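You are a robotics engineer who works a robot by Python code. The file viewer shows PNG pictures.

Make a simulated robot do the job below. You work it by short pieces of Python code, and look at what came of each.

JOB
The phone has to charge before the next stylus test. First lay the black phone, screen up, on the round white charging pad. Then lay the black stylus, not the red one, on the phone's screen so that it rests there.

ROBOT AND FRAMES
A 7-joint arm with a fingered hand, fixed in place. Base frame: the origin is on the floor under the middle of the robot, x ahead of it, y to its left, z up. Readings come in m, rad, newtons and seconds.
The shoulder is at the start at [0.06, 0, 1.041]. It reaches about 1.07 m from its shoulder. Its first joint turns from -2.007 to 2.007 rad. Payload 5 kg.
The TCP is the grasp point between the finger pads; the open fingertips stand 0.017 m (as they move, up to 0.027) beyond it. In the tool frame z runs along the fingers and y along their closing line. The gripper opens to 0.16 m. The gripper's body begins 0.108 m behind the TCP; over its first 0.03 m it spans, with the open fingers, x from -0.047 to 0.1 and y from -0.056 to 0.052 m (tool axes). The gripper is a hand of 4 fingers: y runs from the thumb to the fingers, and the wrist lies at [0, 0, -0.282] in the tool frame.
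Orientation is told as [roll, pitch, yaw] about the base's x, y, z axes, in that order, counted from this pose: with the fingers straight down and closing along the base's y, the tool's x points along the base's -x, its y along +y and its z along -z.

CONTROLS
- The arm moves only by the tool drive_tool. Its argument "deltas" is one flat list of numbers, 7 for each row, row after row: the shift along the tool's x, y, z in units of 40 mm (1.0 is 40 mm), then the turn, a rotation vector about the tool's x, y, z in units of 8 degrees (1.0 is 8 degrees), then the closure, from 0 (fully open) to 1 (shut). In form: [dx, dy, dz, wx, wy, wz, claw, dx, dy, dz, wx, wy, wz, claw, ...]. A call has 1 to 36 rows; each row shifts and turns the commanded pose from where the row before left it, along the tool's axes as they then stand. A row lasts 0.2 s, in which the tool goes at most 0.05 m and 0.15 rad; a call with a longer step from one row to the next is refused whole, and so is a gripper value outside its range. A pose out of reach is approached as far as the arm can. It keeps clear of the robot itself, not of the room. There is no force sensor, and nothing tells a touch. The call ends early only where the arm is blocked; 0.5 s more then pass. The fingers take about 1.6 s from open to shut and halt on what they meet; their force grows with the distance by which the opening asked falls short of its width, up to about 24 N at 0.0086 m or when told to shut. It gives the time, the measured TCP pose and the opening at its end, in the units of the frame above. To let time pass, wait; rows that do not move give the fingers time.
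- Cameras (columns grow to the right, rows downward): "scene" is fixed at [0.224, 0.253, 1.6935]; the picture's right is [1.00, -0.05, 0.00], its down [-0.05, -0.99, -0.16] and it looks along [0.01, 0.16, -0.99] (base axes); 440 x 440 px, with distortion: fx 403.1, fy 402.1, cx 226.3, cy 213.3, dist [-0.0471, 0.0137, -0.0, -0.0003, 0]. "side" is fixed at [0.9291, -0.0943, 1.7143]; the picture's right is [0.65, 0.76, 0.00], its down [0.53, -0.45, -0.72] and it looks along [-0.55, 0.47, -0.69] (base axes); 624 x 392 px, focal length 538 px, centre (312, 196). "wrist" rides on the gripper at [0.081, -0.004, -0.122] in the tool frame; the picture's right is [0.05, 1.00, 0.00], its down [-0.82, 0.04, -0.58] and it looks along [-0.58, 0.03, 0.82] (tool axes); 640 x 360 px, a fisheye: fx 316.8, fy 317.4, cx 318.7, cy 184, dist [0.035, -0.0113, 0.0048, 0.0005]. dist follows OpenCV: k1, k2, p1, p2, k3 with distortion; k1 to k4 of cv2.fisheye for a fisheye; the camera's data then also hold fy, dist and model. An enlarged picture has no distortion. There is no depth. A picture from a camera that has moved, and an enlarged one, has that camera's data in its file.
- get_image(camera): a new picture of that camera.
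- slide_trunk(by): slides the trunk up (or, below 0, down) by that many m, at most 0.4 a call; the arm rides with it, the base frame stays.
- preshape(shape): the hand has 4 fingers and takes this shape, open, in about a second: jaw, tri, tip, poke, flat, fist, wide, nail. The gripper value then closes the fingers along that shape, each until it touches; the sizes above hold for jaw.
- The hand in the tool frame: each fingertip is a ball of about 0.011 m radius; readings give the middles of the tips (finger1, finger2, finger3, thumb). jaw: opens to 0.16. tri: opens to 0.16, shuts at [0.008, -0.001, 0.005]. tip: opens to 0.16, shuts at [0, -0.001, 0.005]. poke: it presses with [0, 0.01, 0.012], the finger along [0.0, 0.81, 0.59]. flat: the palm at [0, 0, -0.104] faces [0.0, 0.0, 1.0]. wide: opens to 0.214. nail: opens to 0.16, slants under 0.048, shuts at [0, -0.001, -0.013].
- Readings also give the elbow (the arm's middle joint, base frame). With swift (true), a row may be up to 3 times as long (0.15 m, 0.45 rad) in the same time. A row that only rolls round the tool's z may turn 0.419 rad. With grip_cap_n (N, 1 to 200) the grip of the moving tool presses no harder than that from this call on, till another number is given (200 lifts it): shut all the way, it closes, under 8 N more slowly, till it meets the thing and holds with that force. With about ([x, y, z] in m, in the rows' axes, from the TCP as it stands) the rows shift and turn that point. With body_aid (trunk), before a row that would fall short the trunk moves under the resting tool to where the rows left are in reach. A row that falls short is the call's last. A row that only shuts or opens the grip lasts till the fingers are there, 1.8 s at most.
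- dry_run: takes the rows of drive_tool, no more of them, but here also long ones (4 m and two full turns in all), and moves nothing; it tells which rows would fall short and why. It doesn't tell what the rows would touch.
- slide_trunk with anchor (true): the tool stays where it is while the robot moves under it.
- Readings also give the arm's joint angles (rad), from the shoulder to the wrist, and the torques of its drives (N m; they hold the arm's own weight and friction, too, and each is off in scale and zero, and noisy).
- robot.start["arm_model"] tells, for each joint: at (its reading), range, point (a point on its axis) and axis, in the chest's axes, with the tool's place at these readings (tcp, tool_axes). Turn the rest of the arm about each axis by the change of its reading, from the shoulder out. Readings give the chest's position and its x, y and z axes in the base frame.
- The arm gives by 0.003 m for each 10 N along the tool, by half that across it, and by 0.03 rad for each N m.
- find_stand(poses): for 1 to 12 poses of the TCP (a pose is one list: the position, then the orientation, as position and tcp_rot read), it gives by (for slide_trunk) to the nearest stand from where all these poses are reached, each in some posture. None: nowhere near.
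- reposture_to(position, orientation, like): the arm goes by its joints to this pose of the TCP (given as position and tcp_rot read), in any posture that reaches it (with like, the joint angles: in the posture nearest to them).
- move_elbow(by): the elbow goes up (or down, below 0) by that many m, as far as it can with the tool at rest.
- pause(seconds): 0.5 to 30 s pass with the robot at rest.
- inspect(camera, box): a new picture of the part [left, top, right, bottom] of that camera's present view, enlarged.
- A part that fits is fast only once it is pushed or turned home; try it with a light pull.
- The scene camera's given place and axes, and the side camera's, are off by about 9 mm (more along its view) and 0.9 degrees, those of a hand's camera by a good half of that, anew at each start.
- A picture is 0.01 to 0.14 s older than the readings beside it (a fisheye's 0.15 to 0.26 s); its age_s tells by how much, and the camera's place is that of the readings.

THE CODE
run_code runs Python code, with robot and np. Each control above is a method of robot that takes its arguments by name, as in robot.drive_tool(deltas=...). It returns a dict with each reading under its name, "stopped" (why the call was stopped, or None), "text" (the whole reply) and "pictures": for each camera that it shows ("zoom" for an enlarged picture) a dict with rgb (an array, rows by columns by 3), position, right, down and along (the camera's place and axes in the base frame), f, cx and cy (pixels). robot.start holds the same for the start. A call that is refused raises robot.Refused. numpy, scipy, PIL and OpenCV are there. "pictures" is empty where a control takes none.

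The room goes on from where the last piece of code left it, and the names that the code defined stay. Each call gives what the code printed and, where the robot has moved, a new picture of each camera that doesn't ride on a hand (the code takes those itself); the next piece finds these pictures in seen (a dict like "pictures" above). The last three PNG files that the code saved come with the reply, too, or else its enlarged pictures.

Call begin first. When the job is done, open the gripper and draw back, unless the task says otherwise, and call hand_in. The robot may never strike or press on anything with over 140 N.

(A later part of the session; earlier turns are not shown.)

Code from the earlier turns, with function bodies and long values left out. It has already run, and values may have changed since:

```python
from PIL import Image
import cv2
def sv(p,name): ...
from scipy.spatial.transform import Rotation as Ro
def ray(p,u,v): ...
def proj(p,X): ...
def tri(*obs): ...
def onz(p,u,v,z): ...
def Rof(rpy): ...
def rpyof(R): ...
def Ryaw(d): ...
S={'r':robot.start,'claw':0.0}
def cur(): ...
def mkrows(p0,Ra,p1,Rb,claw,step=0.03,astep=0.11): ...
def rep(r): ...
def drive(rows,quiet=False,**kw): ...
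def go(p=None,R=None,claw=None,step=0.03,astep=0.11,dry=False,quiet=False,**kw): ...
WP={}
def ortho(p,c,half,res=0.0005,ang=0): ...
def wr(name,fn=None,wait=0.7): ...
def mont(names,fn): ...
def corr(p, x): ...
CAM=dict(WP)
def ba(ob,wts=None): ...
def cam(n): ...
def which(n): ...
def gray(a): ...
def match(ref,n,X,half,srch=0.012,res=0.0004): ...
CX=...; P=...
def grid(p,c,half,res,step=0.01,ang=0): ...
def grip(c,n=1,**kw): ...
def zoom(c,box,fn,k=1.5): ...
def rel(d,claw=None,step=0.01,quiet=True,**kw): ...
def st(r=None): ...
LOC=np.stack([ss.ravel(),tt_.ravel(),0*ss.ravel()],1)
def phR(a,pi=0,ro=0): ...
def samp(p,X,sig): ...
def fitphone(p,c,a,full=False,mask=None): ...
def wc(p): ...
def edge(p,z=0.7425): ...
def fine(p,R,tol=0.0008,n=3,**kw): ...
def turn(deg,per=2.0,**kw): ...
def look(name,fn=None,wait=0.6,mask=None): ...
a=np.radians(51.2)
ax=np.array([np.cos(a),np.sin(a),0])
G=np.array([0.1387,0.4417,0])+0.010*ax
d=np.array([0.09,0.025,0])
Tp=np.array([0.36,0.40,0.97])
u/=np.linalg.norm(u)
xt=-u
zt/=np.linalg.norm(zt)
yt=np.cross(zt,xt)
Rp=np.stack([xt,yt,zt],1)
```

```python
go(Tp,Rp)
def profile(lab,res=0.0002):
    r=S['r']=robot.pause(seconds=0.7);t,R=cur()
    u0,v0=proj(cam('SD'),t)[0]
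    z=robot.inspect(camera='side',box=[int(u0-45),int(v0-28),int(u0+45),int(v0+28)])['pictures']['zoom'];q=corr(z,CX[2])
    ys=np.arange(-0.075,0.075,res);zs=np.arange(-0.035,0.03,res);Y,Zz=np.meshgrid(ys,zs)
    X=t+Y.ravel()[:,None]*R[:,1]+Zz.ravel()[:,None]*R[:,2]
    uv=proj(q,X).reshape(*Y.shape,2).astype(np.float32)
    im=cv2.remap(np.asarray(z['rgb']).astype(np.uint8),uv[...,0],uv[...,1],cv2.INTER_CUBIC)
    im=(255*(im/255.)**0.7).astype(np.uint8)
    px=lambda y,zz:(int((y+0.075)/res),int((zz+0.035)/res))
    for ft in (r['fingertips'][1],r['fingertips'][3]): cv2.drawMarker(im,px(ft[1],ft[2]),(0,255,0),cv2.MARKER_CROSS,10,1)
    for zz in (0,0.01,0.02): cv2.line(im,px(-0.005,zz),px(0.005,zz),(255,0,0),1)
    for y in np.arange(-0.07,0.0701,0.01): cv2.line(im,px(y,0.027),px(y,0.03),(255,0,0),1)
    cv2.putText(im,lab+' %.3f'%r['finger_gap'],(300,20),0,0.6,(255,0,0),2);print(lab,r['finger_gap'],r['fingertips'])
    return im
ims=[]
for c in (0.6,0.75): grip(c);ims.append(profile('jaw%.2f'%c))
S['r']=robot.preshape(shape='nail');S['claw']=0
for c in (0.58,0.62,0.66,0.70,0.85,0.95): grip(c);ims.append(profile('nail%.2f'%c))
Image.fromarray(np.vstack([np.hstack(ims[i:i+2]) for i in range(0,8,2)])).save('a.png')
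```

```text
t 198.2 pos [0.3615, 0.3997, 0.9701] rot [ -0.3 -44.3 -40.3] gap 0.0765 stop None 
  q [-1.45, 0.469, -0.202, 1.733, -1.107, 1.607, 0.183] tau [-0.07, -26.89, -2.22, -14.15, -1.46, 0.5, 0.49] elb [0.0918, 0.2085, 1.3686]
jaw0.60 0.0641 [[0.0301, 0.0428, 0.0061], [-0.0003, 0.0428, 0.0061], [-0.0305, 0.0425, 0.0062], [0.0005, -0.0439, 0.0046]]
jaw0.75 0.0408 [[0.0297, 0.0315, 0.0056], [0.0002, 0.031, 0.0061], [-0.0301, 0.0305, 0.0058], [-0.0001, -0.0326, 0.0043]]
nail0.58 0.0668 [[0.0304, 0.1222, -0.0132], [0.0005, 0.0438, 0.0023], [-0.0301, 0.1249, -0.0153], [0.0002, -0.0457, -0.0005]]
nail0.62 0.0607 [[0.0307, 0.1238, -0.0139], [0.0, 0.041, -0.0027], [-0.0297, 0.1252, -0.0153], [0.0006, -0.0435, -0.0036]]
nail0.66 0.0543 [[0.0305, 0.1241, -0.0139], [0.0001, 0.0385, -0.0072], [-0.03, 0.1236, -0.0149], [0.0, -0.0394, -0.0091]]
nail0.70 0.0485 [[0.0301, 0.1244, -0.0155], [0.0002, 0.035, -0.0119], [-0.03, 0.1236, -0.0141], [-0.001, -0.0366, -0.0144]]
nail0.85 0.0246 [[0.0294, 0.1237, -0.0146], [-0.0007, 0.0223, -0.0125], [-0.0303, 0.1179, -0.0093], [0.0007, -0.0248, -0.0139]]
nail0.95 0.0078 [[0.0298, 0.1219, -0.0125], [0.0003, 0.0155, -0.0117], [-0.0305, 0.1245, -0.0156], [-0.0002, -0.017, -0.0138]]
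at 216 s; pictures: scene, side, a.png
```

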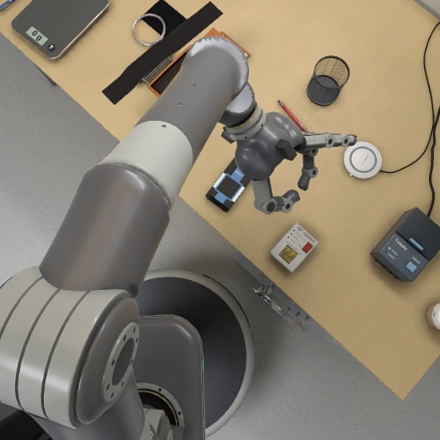

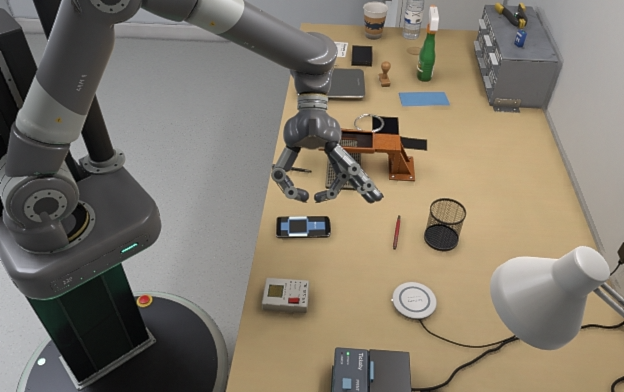

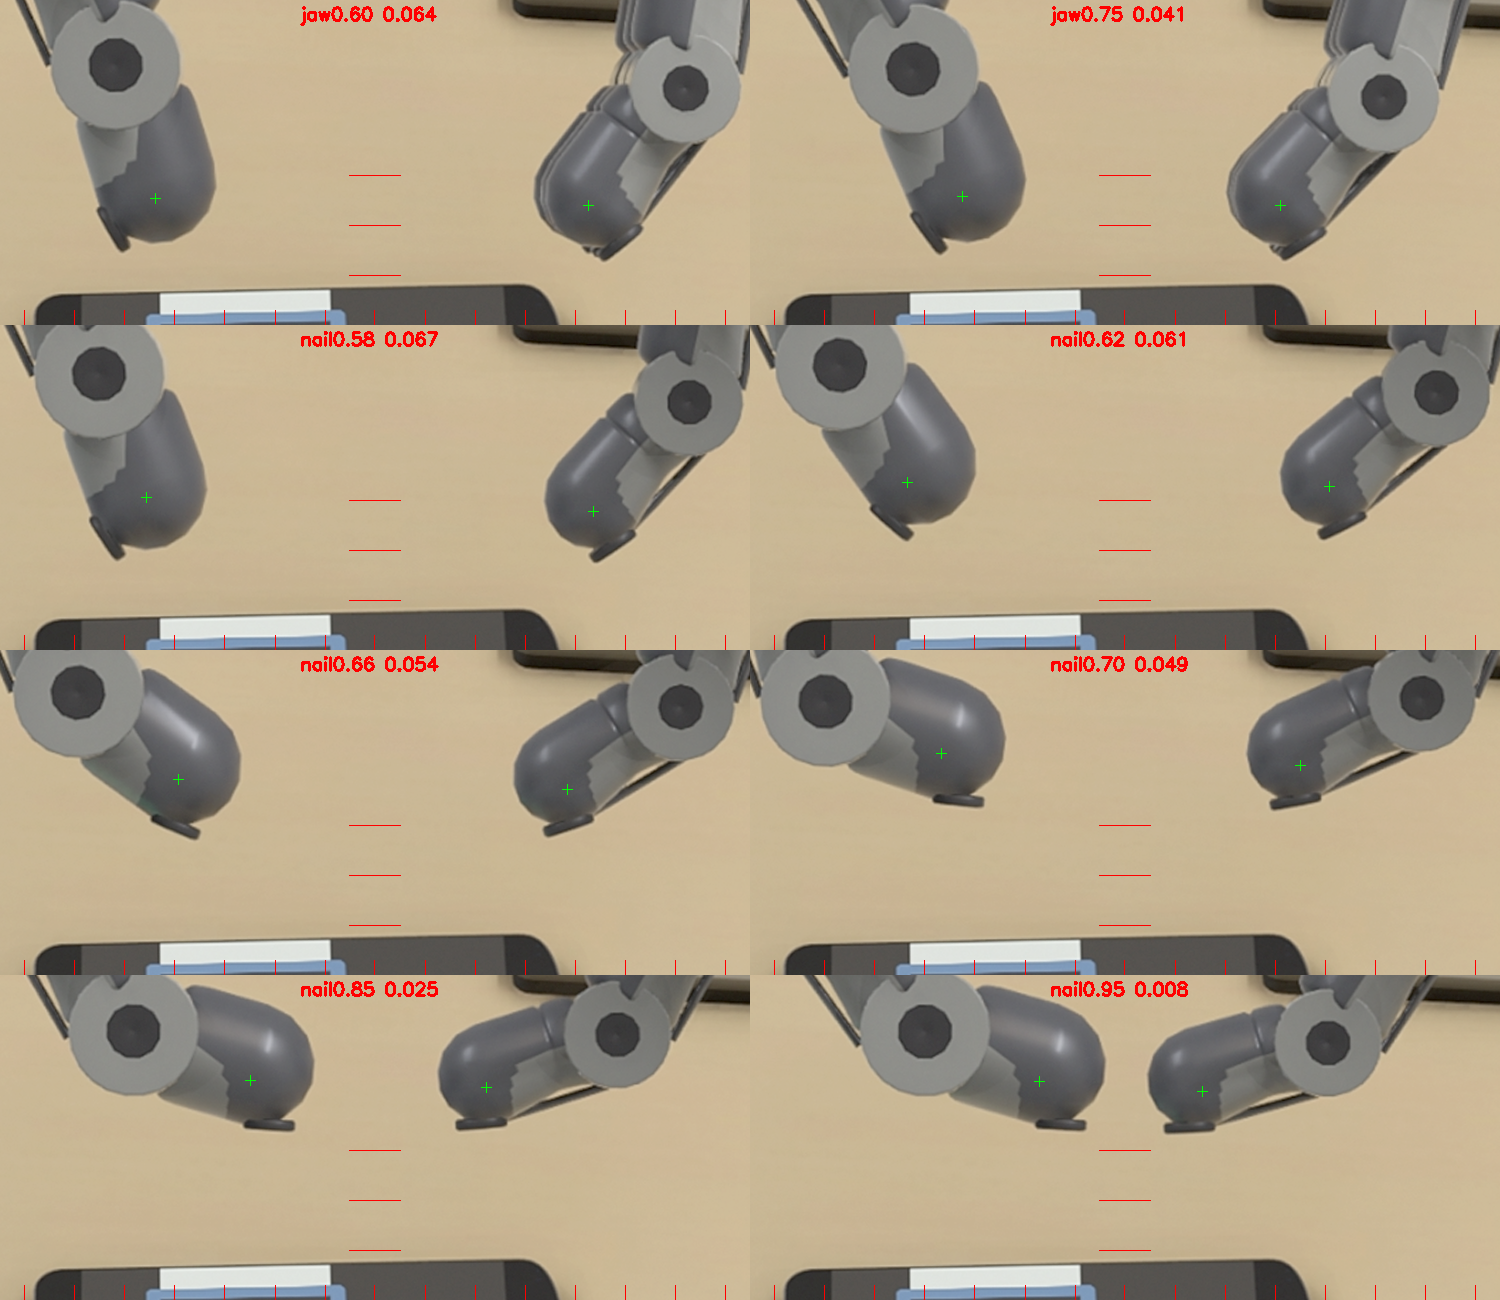

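```python
go([0.28,0.45,0.95],Ryaw(-20),quiet=True)
S['r']=robot.preshape(shape='jaw');S['claw']=0
grip(0.71)
go([0.2375,0.481,0.83],Ryaw(51),quiet=True)
R=Ryaw(51);G=np.array([0.2375,0.481,0])+0.002*R[:,1]
fine(G+[0,0,0.778],R,0.0008,step=0.015)
msk=np.abs(LOC[:,1])<0.018
x=look('e1',mask=msk)
for z in (0.770,0.767,0.7655,0.7645):
    c=cur()[0];d=G+[0,0,z]-c;d[:2]*=0.3
    rel(d,step=0.003);S['r']=robot.pause(seconds=0.5);st()
x=look('e2','a.png',0,mask=msk);zoom('side',[262,197,346,250],'b.png');
```

```text
[0.2361, 0.4833, 0.7778] [-0.1  0.2 51.2] gap 0.0464 tau [-0.23, -27.29, 2.2, -12.17, 0.06, 0.15, 0.5] tipz [0.0068 0.0062 0.0059 0.0037] tipy [ 0.0333  0.0332  0.0346 -0.0357]
[0.2361, 0.4833, 0.7778] [-0.1  0.2 51.2] gap 0.0464 tau [-0.1, -28.05, 2.23, -12.16, 0.05, 0.12, 0.47] tipz [0.0068 0.0062 0.0059 0.0037] tipy [ 0.0333  0.0332  0.0346 -0.0357]
phone [0.2381 0.4811 0.7533] ang [51.   0.1 -0.1] res 1.0
  edge margin 0.1075 in tool [ 0.0004 -0.0029  0.0245]
[0.2356, 0.4818, 0.7696] [-0.1  0.2 51.2] gap 0.0464 tau [0.11, -28.24, 2.31, -11.6, 0.09, 0.1, 0.5] tipz [0.0068 0.0062 0.0059 0.0037] tipy [ 0.0333  0.0332  0.0346 -0.0357]
[0.2353, 0.4816, 0.766] [-0.1  0.2 51.2] gap 0.0464 tau [0.07, -27.62, 2.33, -11.73, 0.02, 0.09, 0.48] tipz [0.0068 0.0062 0.0059 0.0037] tipy [ 0.0333  0.0332  0.0346 -0.0357]
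[0.2353, 0.4816, 0.766] [-0.1  0.2 51.2] gap 0.0464 tau [-0.2, -27.83, 2.09, -11.82, 0.02, 0.15, 0.48] tipz [0.0068 0.0062 0.0059 0.0037] tipy [ 0.0333  0.0332  0.0346 -0.0357]
[0.2359, 0.4826, 0.7655] [-0.2  0.2 51.2] gap 0.0464 tau [0.05, -27.13, 2.55, -11.31, 0.04, 0.01, 0.45] tipz [0.0068 0.0062 0.0059 0.0037] tipy [ 0.0333  0.0332  0.0346 -0.0357]
[0.2359, 0.4826, 0.7655] [-0.2  0.2 51.2] gap 0.0464 tau [0.05, -27.13, 2.55, -11.31, 0.04, 0.01, 0.45] tipz [0.0068 0.0062 0.0059 0.0037] tipy [ 0.0333  0.0332  0.0346 -0.0357]
phone [0.2371 0.4818 0.7527] ang [51.  -0.2 -0.3] res 1.0
  edge margin 0.1072 in tool [-0.0002 -0.0014  0.0128]
at 234 s; pictures: scene, side, a.png, b.png
```

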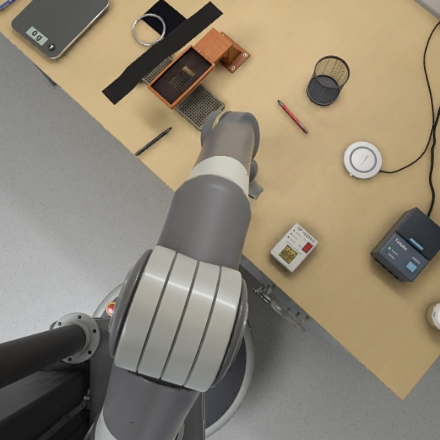

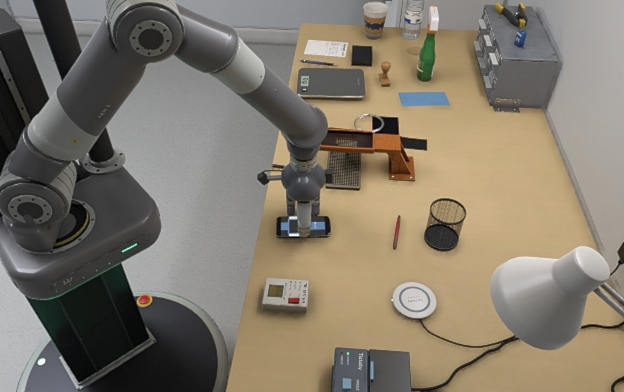

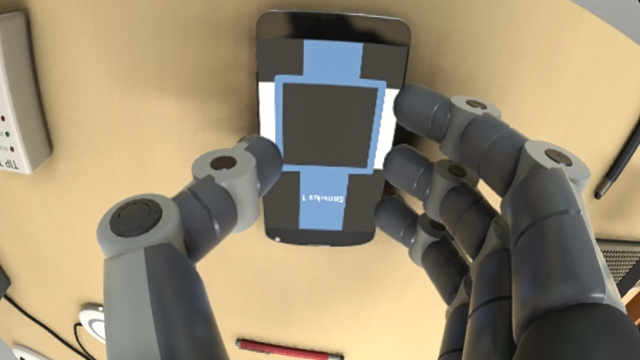

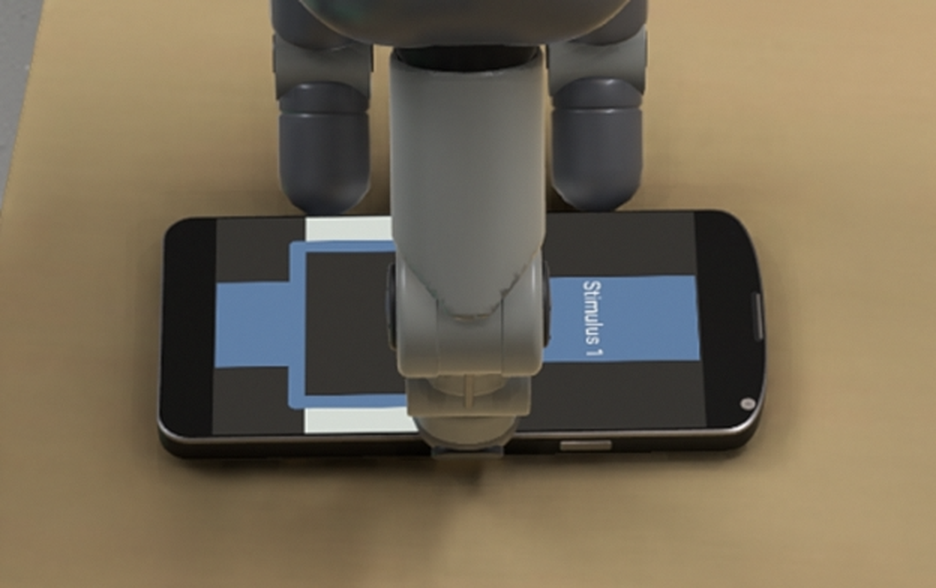

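```python
rel([0,0,-0.0015]);S['r']=robot.pause(seconds=0.5);st()
grip(1.0,grip_cap_n=20);x=look('e3',None,1.0,mask=msk)
rel([0,0,0.006],step=0.001);x=look('e4','a.png',1.0,mask=msk);zoom('side',[262,197,346,250],'b.png');
```

```text
[0.2361, 0.4833, 0.7641] [-0.1  0.2 51.2] gap 0.0474 tau [0.39, -25.36, 2.22, -10.56, 0.09, -0.14, 0.43] tipz [0.0068 0.0062 0.0059 0.0037] tipy [ 0.0333  0.0332  0.0346 -0.0358]
[0.2341, 0.4837, 0.7661] [ 0.1  0.1 51.1] gap 0.0386 tau [1.32, -24.71, 0.35, -9.27, -0.66, 0.16, 0.44] tipz [0.0074 0.0069 0.0068 0.004 ] tipy [ 0.0291  0.0293  0.0288 -0.0343]
phone [0.238  0.4808 0.7524] ang [51.  -0.1 -0.2] res 1.1
  edge margin 0.1072 in tool [-0.0002 -0.0049  0.0137]
[0.2381, 0.4817, 0.7686] [-0.2  0.2 51.2] gap 0.0386 tau [0.16, -28.64, 2.53, -12.07, 0.03, 0.08, 0.48] tipz [0.0074 0.0069 0.0068 0.004 ] tipy [ 0.0291  0.0293  0.0288 -0.0343]
phone [0.2413 0.4807 0.7546] ang [51.1 -0.  -0.4] res 1.1
  edge margin 0.1094 in tool [-0.0012 -0.0031  0.014 ]
at 239 s; pictures: scene, side, a.png, b.png
```

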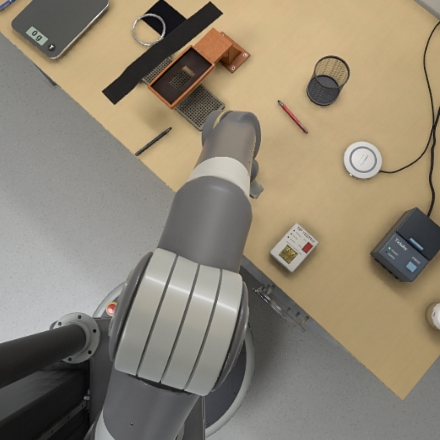

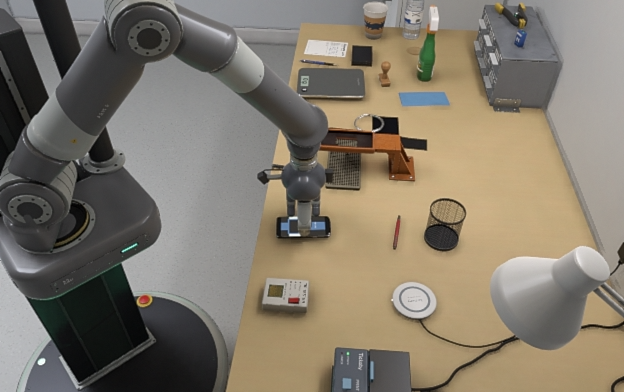

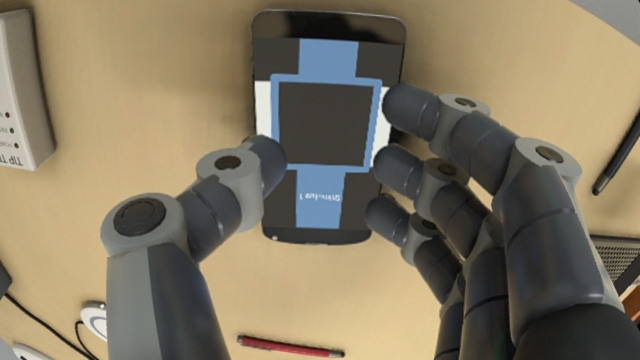

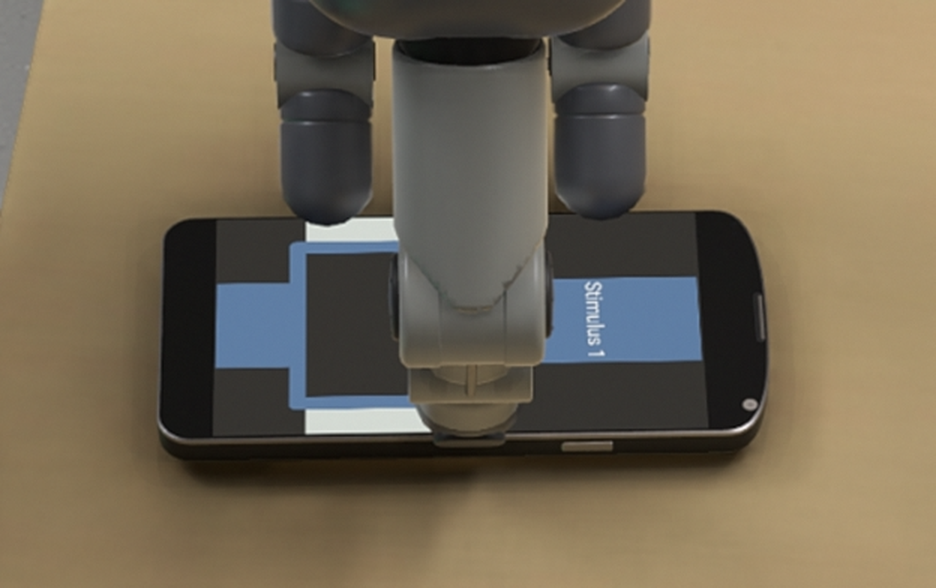

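```python
def inhand(name):
    a=WP['e4'];b=WP[name]
    out=[]
    for p in (a,b):
        C=np.stack([p['right'],p['down'],p['along']],1);out.append((C,np.array(p['position'])))
    return out
def relcam(name,x):
    p=wc(WP[name]);C=np.stack([p['right'],p['down'],p['along']],1)
    print('   in camera',(C.T@(x[[0,1,3]]-p['position'])).round(4),np.degrees(Ro.from_matrix(C.T@phR(x[2],x[4],x[5])).as_euler('xyz')).round(1))
relcam('e4',x)
def carry(d,name,step=0.005,fn=None):
    t0=cur()[0];rel(d,step=step);S['ph'][[0,1,3]]+=cur()[0]-t0
    x=look(name,fn,0.6,mask=msk);relcam(name,x);return x
x=carry([0,0,0.002],'e5',0.001)
for i in range(2):
    if S['r']['finger_gap']>0.03: x=carry([0.088,0.004,0],'e6',0.006,'a.png')
zoom('side',[320,235,404,288],'b.png');
```

```text
in camera [ 0.0014 -0.0169  0.1565] [177.7 -34.6  93.5]
[0.2362, 0.4822, 0.7728] [-0.2  0.2 51.2] gap 0.0386 tau [0.13, -28.26, 2.58, -12.48, 0.01, 0.11, 0.48] tipz [0.0074 0.0069 0.0068 0.004 ] tipy [ 0.0291  0.0293  0.0288 -0.0343]
phone [0.2392 0.479  0.7578] ang [51.  -0.  -0.3] res 1.1
  edge margin 0.1067 in tool [ 0.0006 -0.0043  0.0151]
   in camera [ 0.0014 -0.0169  0.1564] [177.7 -34.6  93.5]
[0.3233, 0.4856, 0.7724] [-0.2  0.2 51.2] gap 0.0386 tau [-0.1, -31.23, 2.46, -13.01, 0.0, 0.11, 0.47] tipz [0.0074 0.0069 0.0068 0.004 ] tipy [ 0.0291  0.0293  0.0288 -0.0343]
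phone [0.3277 0.4821 0.7577] ang [51.1 -0.1 -0.4] res 1.1
  edge margin 0.1716 in tool [-0.0001 -0.0056  0.0147]
   in camera [ 0.0014 -0.0169  0.1565] [177.7 -34.6  93.5]
[0.4124, 0.4909, 0.7703] [-0.2  0.2 51.2] gap 0.0386 tau [-0.11, -34.13, 2.53, -13.94, 0.03, 0.17, 0.52] tipz [0.0074 0.0069 0.0068 0.004 ] tipy [ 0.0291  0.0293  0.0288 -0.0343]
phone [0.417  0.4879 0.7582] ang [51.  -0.  -0.3] res 1.1
  edge margin 0.2388 in tool [-0.0006 -0.0054  0.0121]
   in camera [ 0.0014 -0.0169  0.1565] [177.7 -34.6  93.5]
at 249 s; pictures: scene, side, a.png, b.png
```

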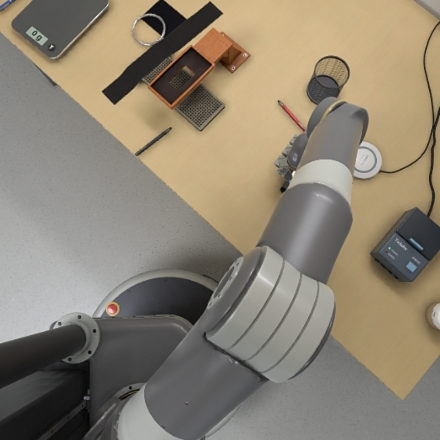

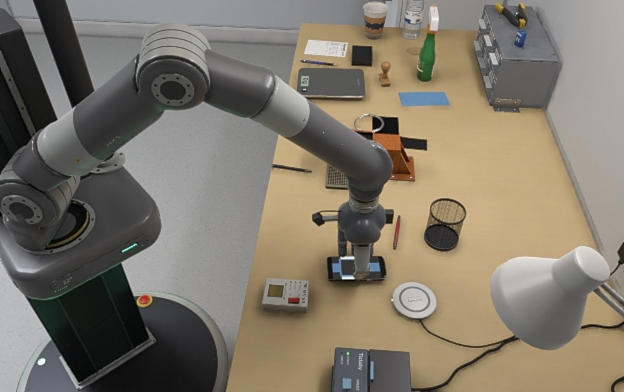

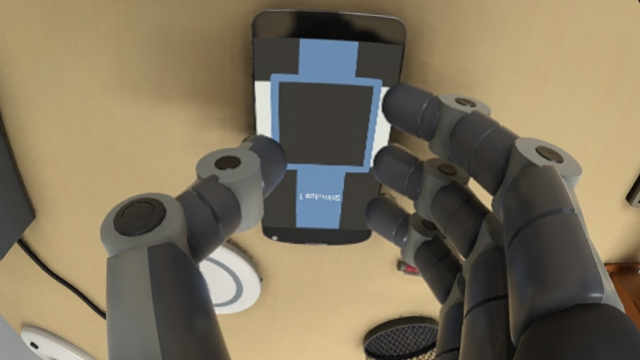

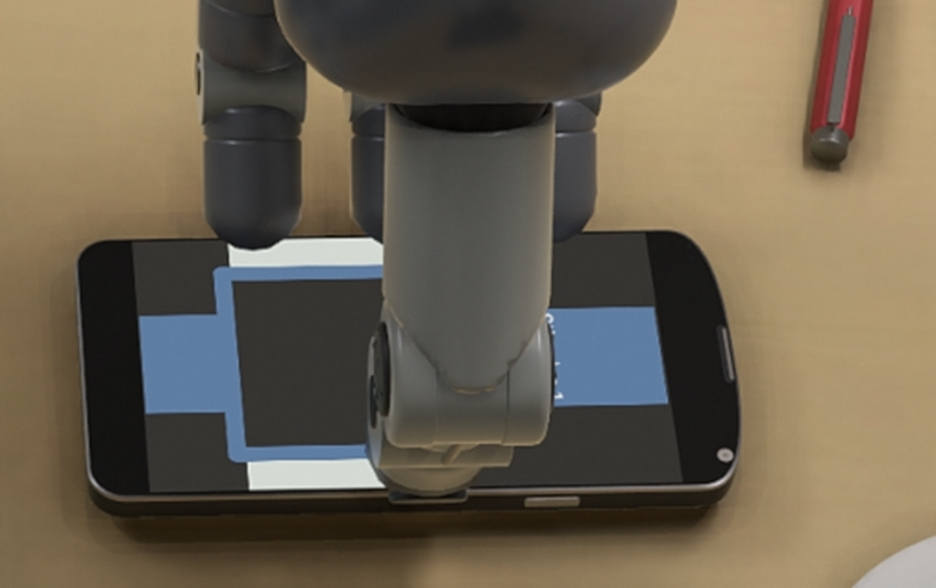

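```python
x=carry([0,0,0.011],'e7',0.0015)
if S['r']['finger_gap']>0.03 and x[3]>0.7665:
    x=carry([P['pad'][0]-x[0],P['pad'][1]-x[1],0.7692-x[3]],'e8',0.006,'a.png')
zoom('side',[365,265,465,330],'b.png');
```

```text
[0.4118, 0.4914, 0.7835] [-0.2  0.2 51.2] gap 0.0386 tau [0.05, -33.26, 2.17, -13.98, 0.07, 0.16, 0.47] tipz [0.0074 0.0069 0.0068 0.004 ] tipy [ 0.0291  0.0293  0.0288 -0.0343]
phone [0.4161 0.4896 0.7677] ang [51.  -0.  -0.4] res 1.2
  edge margin 0.2394 in tool [-0.0014 -0.0045  0.0158]
   in camera [ 0.0014 -0.0169  0.1565] [177.7 -34.7  93.5]
[0.5539, 0.5266, 0.7856] [-0.2  0.2 51.2] gap 0.0386 tau [0.19, -40.96, 2.34, -16.01, 0.03, 0.15, 0.49] tipz [0.0074 0.0069 0.0068 0.004 ] tipy [ 0.0291  0.0293  0.0288 -0.0343]
phone [0.5569 0.5253 0.7715] ang [51.1 -0.1 -0.3] res 1.1
  edge margin 0.3641 in tool [-0.0009 -0.0031  0.0141]
   in camera [ 0.0014 -0.0169  0.1565] [177.7 -34.7  93.5]
at 257 s; pictures: scene, side, a.png, b.png
```

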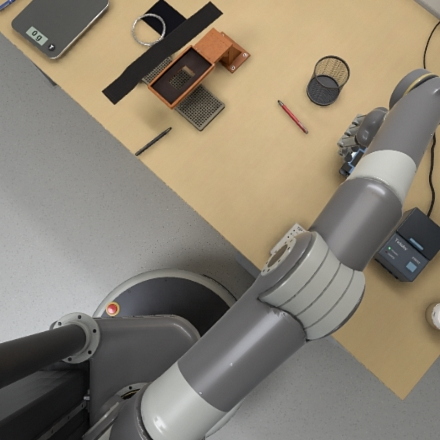

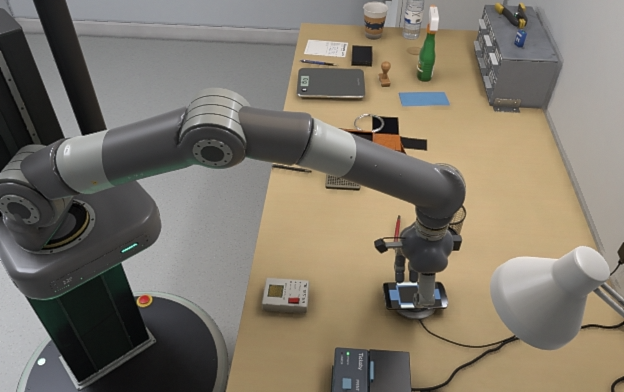

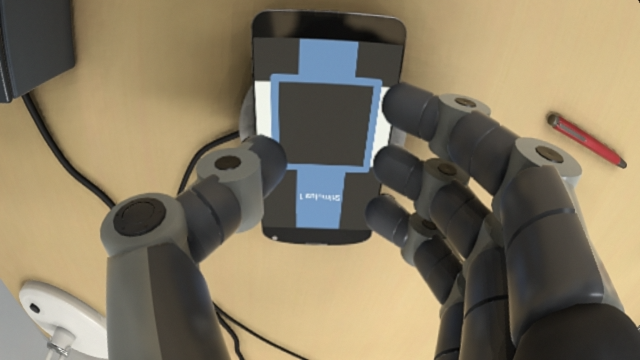

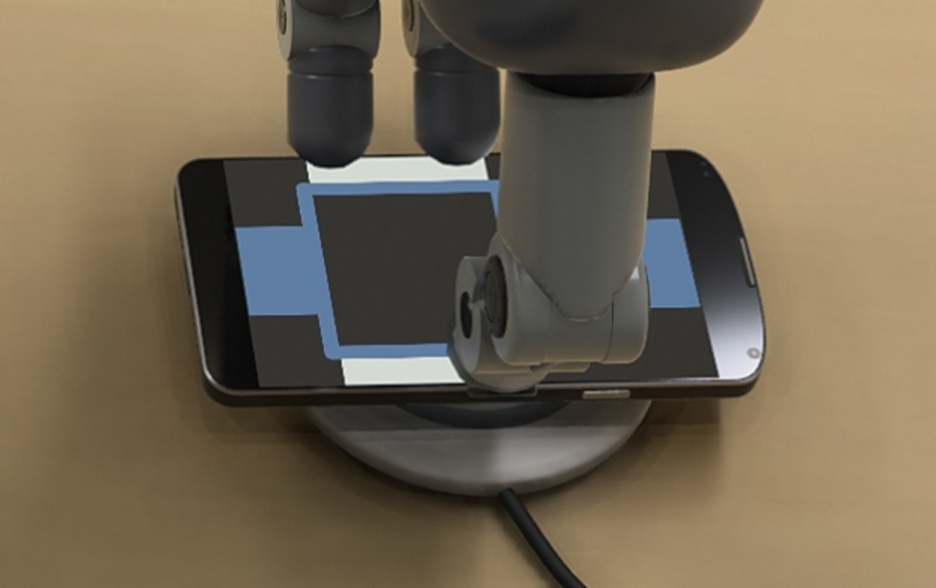

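```python
x=carry([0.0008,0,-0.004],'e9',0.001)
t2=S['r']['joint torques'][1]
for i in range(6):
    rel([0,0,-0.0012]);S['r']=robot.pause(seconds=0.5);st()
    if S['r']['joint torques'][1]>t2+2.0: break
x=look('e10','a.png',0,mask=msk);relcam('e10',x);zoom('side',[365,265,465,330],'b.png');
```

```text
[0.5548, 0.5273, 0.7816] [-0.2  0.2 51.2] gap 0.0386 tau [0.15, -40.88, 2.64, -15.98, 0.01, 0.14, 0.5] tipz [0.0074 0.0069 0.0068 0.004 ] tipy [ 0.0291  0.0293  0.0288 -0.0343]
phone [0.5544 0.5215 0.7755] ang [50.1  9.3 -2.2] res 11.1
  edge margin 0.3597 in tool [ 0.0047 -0.0033  0.0062]
   in camera [ 0.002  -0.0156  0.1471] [174.9 -43.9  95.3]
[0.5557, 0.5276, 0.7793] [-0.2  0.2 51.2] gap 0.0386 tau [0.21, -41.15, 2.71, -16.02, 0.01, 0.17, 0.46] tipz [0.0074 0.0069 0.0068 0.004 ] tipy [ 0.0291  0.0293  0.0288 -0.0343]
[0.5547, 0.5272, 0.7789] [-0.2  0.2 51.2] gap 0.0386 tau [0.12, -40.86, 2.35, -16.48, 0.02, 0.16, 0.46] tipz [0.0074 0.0069 0.0068 0.004 ] tipy [ 0.0291  0.0293  0.0288 -0.0343]
[0.5565, 0.5272, 0.7775] [-0.2  0.2 51.2] gap 0.0386 tau [-0.16, -41.17, 2.41, -15.84, 0.07, 0.09, 0.48] tipz [0.0074 0.0069 0.0068 0.004 ] tipy [ 0.0291  0.0293  0.0288 -0.0343]
[0.5546, 0.5274, 0.7757] [-0.2  0.2 51.2] gap 0.0386 tau [0.07, -40.44, 2.29, -16.13, 0.1, 0.22, 0.52] tipz [0.0074 0.0069 0.0068 0.004 ] tipy [ 0.0291  0.0293  0.0288 -0.0343]
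[0.5541, 0.5266, 0.7781] [-0.2  0.2 51.2] gap 0.0386 tau [-0.42, -39.19, 2.56, -15.21, 0.21, 0.18, 0.45] tipz [0.0074 0.0069 0.0068 0.0039] tipy [ 0.0291  0.0293  0.0288 -0.0339]
[0.5541, 0.5269, 0.778] [-0.1  0.1 51.2] gap 0.0387 tau [-0.38, -37.36, 2.25, -13.67, -0.01, 0.04, 0.53] tipz [0.0074 0.0069 0.0068 0.0053] tipy [ 0.0291  0.0293  0.0288 -0.0342]
[0.5541, 0.5269, 0.778] [-0.1  0.1 51.2] gap 0.0387 tau [-0.38, -37.36, 2.25, -13.67, -0.01, 0.04, 0.53] tipz [0.0074 0.0069 0.0068 0.0053] tipy [ 0.0291  0.0293  0.0288 -0.0342]
phone [0.5565 0.5221 0.771 ] ang [50.5  9.  -1.2] res 10.4
  edge margin 0.3616 in tool [ 0.0023 -0.0049  0.007 ]
   in camera [ 0.0017 -0.0156  0.1472] [176.  -43.8  94.7]
at 265 s; pictures: scene, side, a.png, b.png
```

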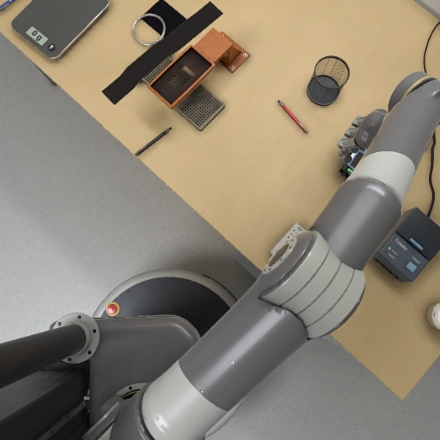

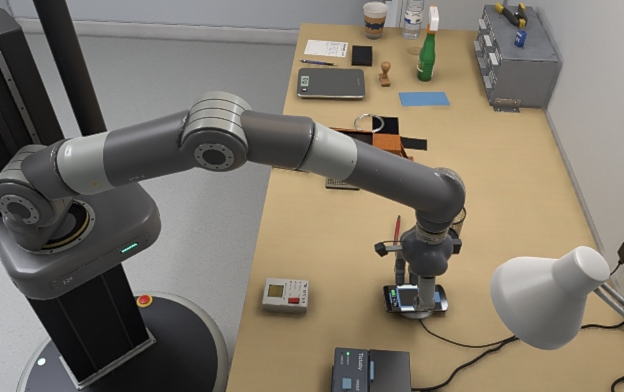

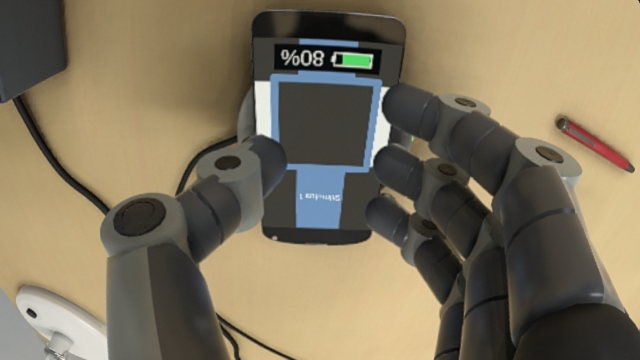

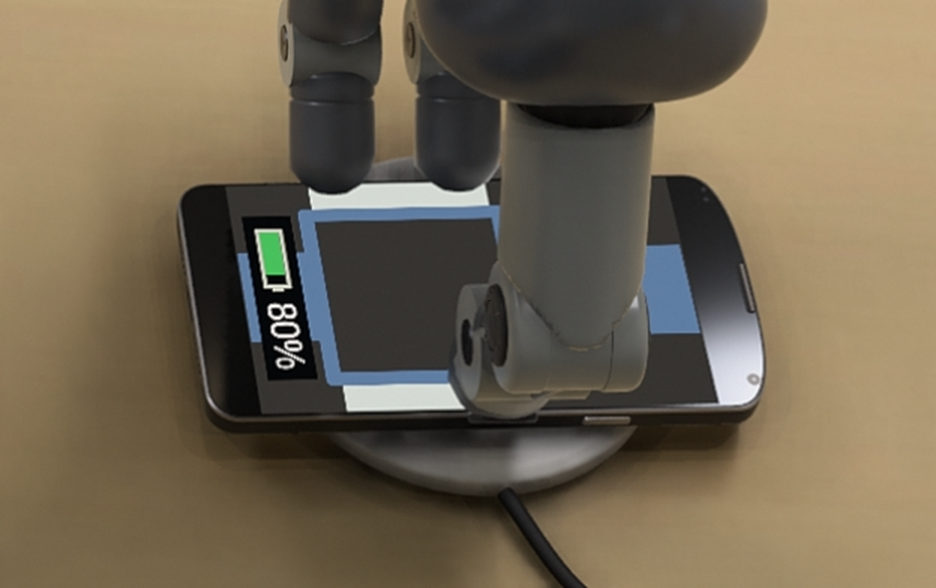

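```python
rel([0,0,0.002],step=0.001);S['r']=robot.pause(seconds=0.5);st()
drive([[0,0,0,0,0,0,c] for c in (0.76,0.73,0.70,0.67,0.64,0.6,0.55)],True);S['r']=robot.pause(seconds=0.5);st()
rel([0,0,0.01],step=0.003);rel([0,0,0.06],step=0.015)
msk=LOC[:,0]>-0.033
S['ph']=np.array([0.5575,0.5253,np.radians(51),0.7637,0,0]);x=look('f1','a.png',mask=msk);zoom('side',[365,265,465,330],'b.png');
```

```text
[0.554, 0.5261, 0.7781] [-0.1  0.2 51.2] gap 0.0387 tau [0.52, -38.37, 2.16, -15.47, -0.09, 0.17, 0.46] tipz [0.0074 0.0069 0.0068 0.005 ] tipy [ 0.0291  0.0293  0.0288 -0.0338]
[0.5559, 0.528, 0.7761] [-0.2  0.2 51.2] gap 0.071 tau [0.06, -39.59, 2.42, -15.73, 0.07, 0.13, 0.5] tipz [0.0062 0.0063 0.0059 0.0038] tipy [ 0.045   0.0462  0.0456 -0.0489]
[0.5549, 0.5278, 0.8465] [-0.2  0.2 51.2] gap 0.071 tau [-0.09, -38.95, 2.33, -16.45, 0.06, 0.16, 0.48] tipz [0.0062 0.0063 0.0059 0.0038] tipy [ 0.045   0.0462  0.0456 -0.0489]
phone [0.5577 0.5247 0.7637] ang [51.1  0.  -0.1] res 2.0
  edge margin 0.3643 in tool [ 0.0004 -0.0039  0.0828]
at 273 s; pictures: scene, side, a.png, b.png
```

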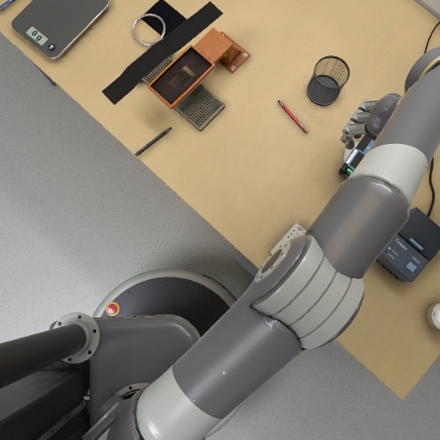

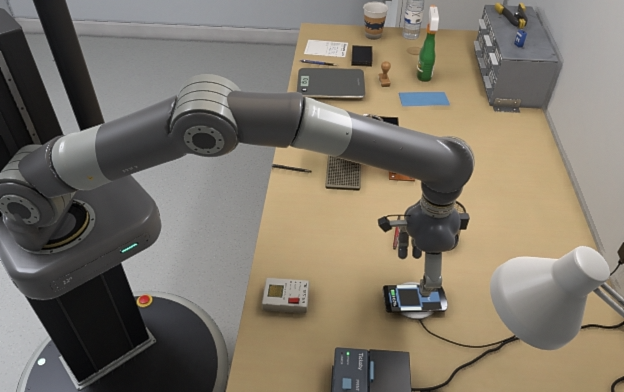

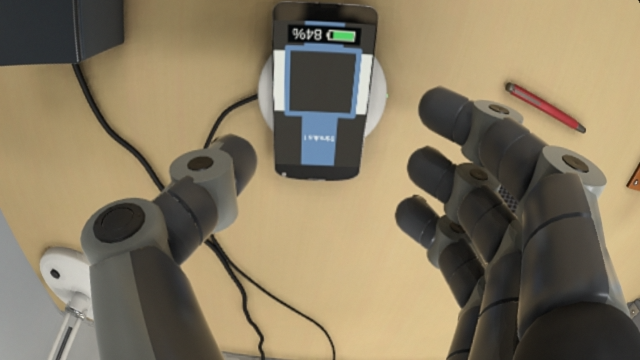

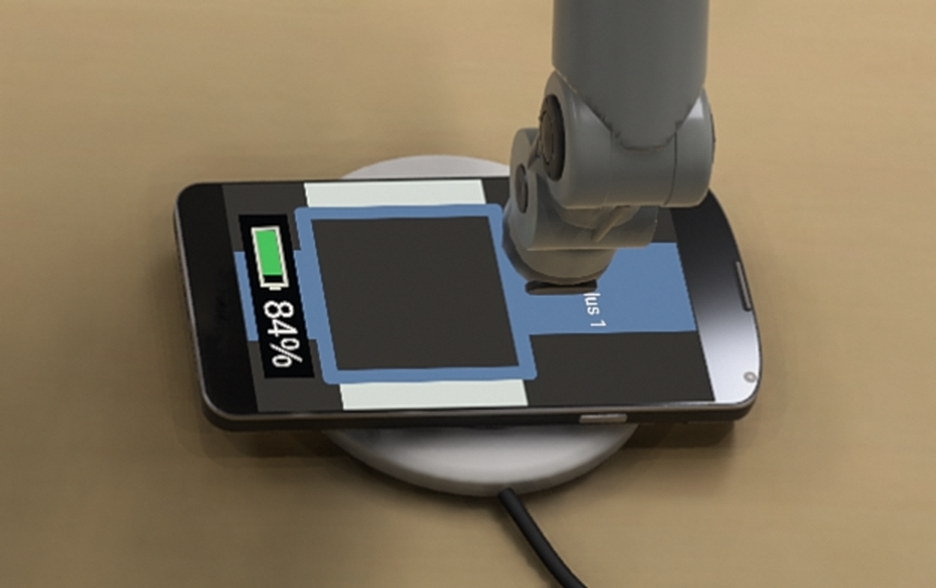

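```python
go([0.45,0.47,0.95],Ryaw(45),quiet=True)
CAM['Sw']=zoom('scene',[90,10,250,170],'a.png',2);CAM['Dw']=zoom('side',[265,100,435,206],'b.png',2)
```

```text
at 274 s; pictures: scene, side, a.png, b.png
```

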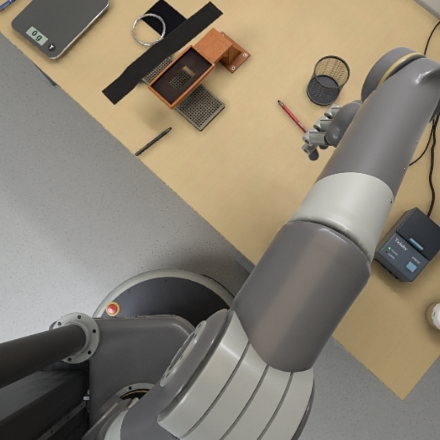

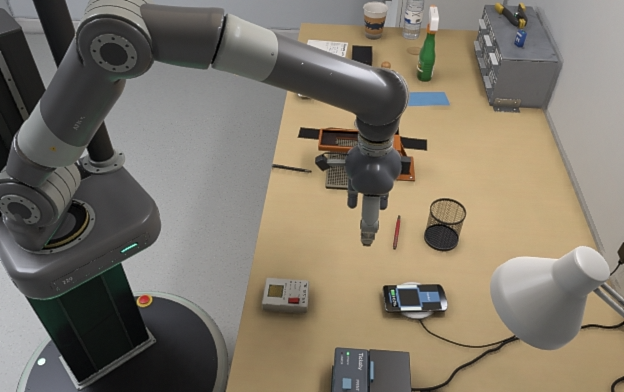

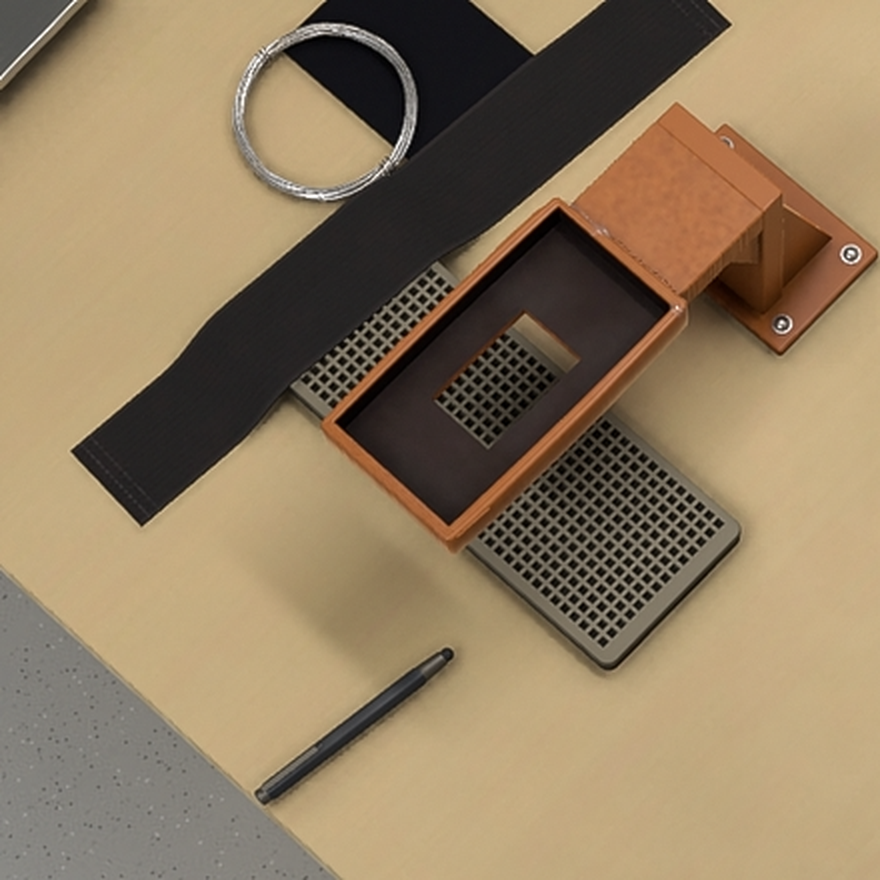

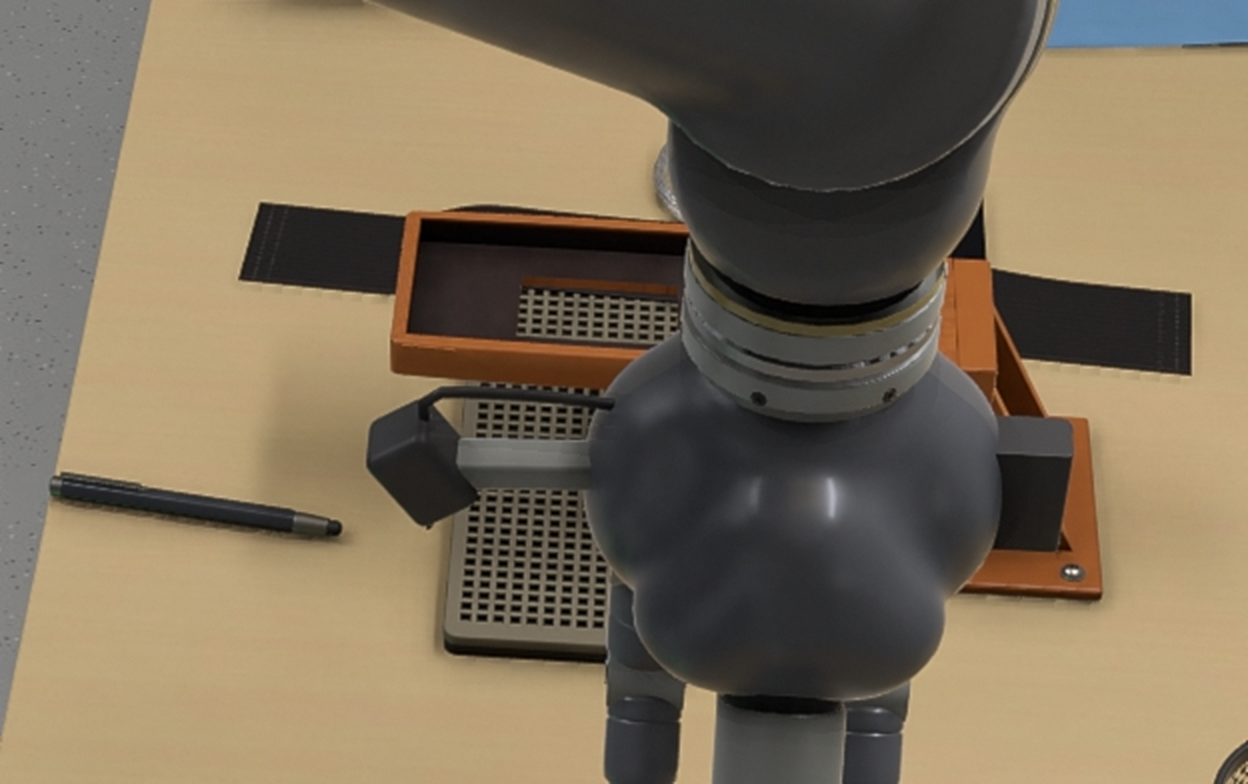

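```python
def T2(a,b): return tri((cam('Sw'),a[0]/2,a[1]/2),(cam('Dw'),b[0]/2,b[1]/2))
pts={'trayA':T2((449,540),(391,339)),'trayB':T2((322,424),(408,211)),'strapA':T2((143,526),(240,280)),'strapB':T2((71,451),(260,203)),'tip':T2((452,650),(342,528)),'end':T2((258,798),(51,487))}
Gs=np.array([0.0511,0.5955,0.7385]);Rs=Ryaw(36.7)
for k,(X_,e) in pts.items(): print(k,X_,e,'tool',(Rs.T@(X_-[0,0,0.0045]-Gs)).round(3))
```

```text
trayA [0.1079 0.6408 0.8396] [0.0, 0.0] tool [-0.073  0.002 -0.097]
trayB [0.0553 0.6948 0.8399] [0.0, 0.0] tool [-0.063  0.077 -0.097]
strapA [-0.0464  0.6966  0.7468] [0.0004, 0.0004] tool [ 0.018  0.139 -0.004]
strapB [-0.0801  0.7349  0.7473] [0.0003, 0.0003] tool [ 0.022  0.19  -0.004]
tip [0.0962 0.6285 0.7497] [0.0003, 0.0003] tool [-0.056 -0.    -0.007]
end [0.0062 0.5624 0.7472] [0.0002, 0.0002] tool [ 0.056  0.    -0.004]
at 274 s; pictures: none, as the robot has not moved
```

```python
Rs=Ryaw(36.5);Gs=np.array([0.0512,0.5955,0])+0.004*Rs[:,0]+0.001*Rs[:,1]
go(Gs+[0,0,0.93],Rs)
S['r']=robot.preshape(shape='nail');S['claw']=0
grip(0.87,grip_cap_n=5)
fine(Gs+[0,0,0.85],Rs,0.0015,step=0.02)
p=wr('g1','a.png');zoom('side',[235,90,375,190],'b.png');
```

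```text
t 277.6 pos [0.0472, 0.5943, 0.9272] rot [ 0.  -0.1 36.3] gap 0.0711 stop None 
  q [-1.374, 0.539, 0.304, 1.531, -0.538, 1.295, -0.848] tau [-0.63, -30.16, 3.17, -15.72, 0.12, 0.13, 0.42] elb [0.0918, 0.2308, 1.355]
[0.047, 0.5936, 0.8496] [ 0.1 -0.1 36.4] gap 0.0209 tau [-0.05, -31.2, 2.74, -14.57, 0.03, 0.04, 0.48] tipz [-0.0152 -0.0125 -0.0131 -0.0144] tipy [ 0.1246  0.0204  0.1222 -0.0245]
at 285 s; pictures: scene, side, a.png, b.png
```

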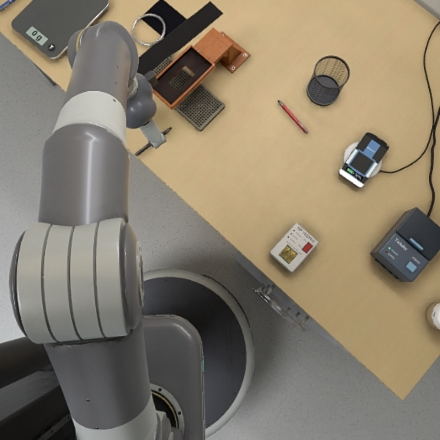

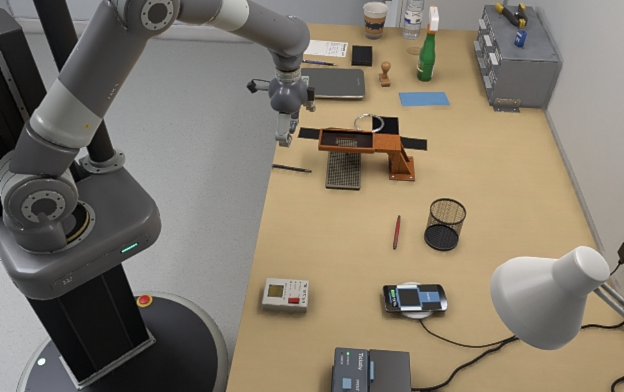

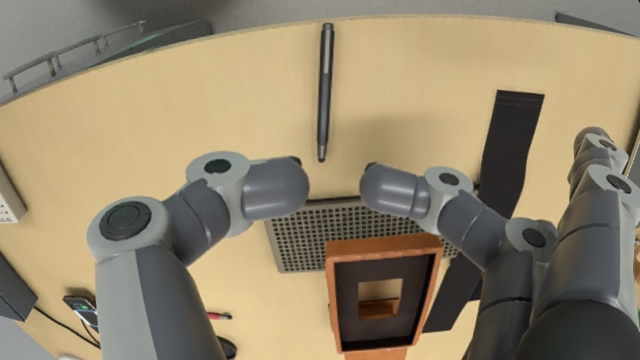

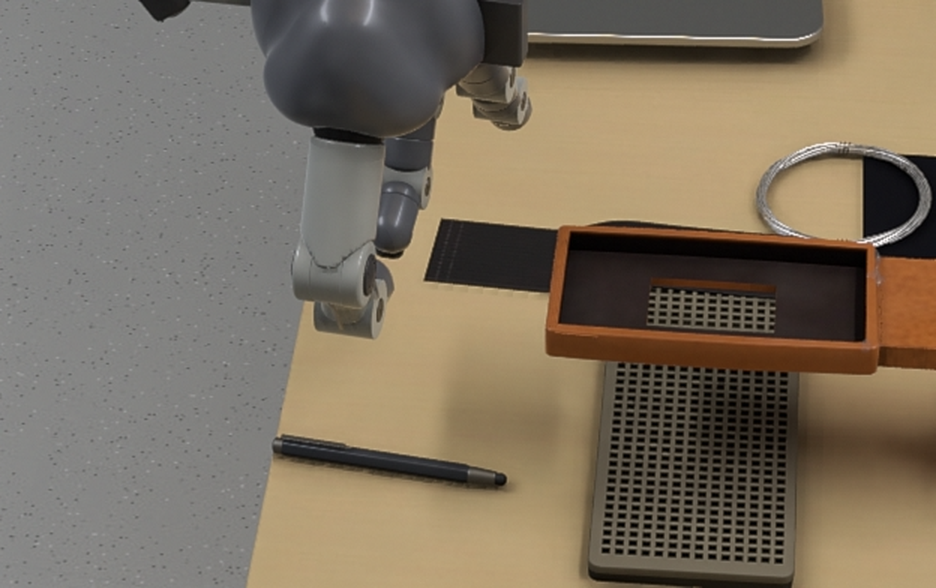

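```python
fine(Gs+[0,0,0.79],Rs,0.002,step=0.012,n=1)
fine(Gs+[0,0,0.757],Rs,0.0009,step=0.008)
p=wr('g2');q=wc(p);t,R=cur()
im=grid(q,[t[0],t[1],0.7478],0.07,0.0002,ang=np.radians(36.5));Image.fromarray(im).save('c.png')
sv(p,'a.png');zoom('side',[245,110,355,190],'b.png');
```

```text
[0.0471, 0.594, 0.7879] [-0.2  0.3 36.3] gap 0.0209 tau [-0.07, -32.08, 2.74, -13.67, 0.06, 0.04, 0.5] tipz [-0.0152 -0.0125 -0.0131 -0.0144] tipy [ 0.1246  0.0204  0.1222 -0.0245]
[0.0469, 0.5946, 0.7561] [ 0.1  0.1 36.4] gap 0.0209 tau [0.71, -31.92, 2.97, -13.36, -0.06, 0.11, 0.46] tipz [-0.0152 -0.0125 -0.0131 -0.0144] tipy [ 0.1246  0.0204  0.1222 -0.0245]
at 292 s; pictures: scene, side, c.png, a.png, b.png
```

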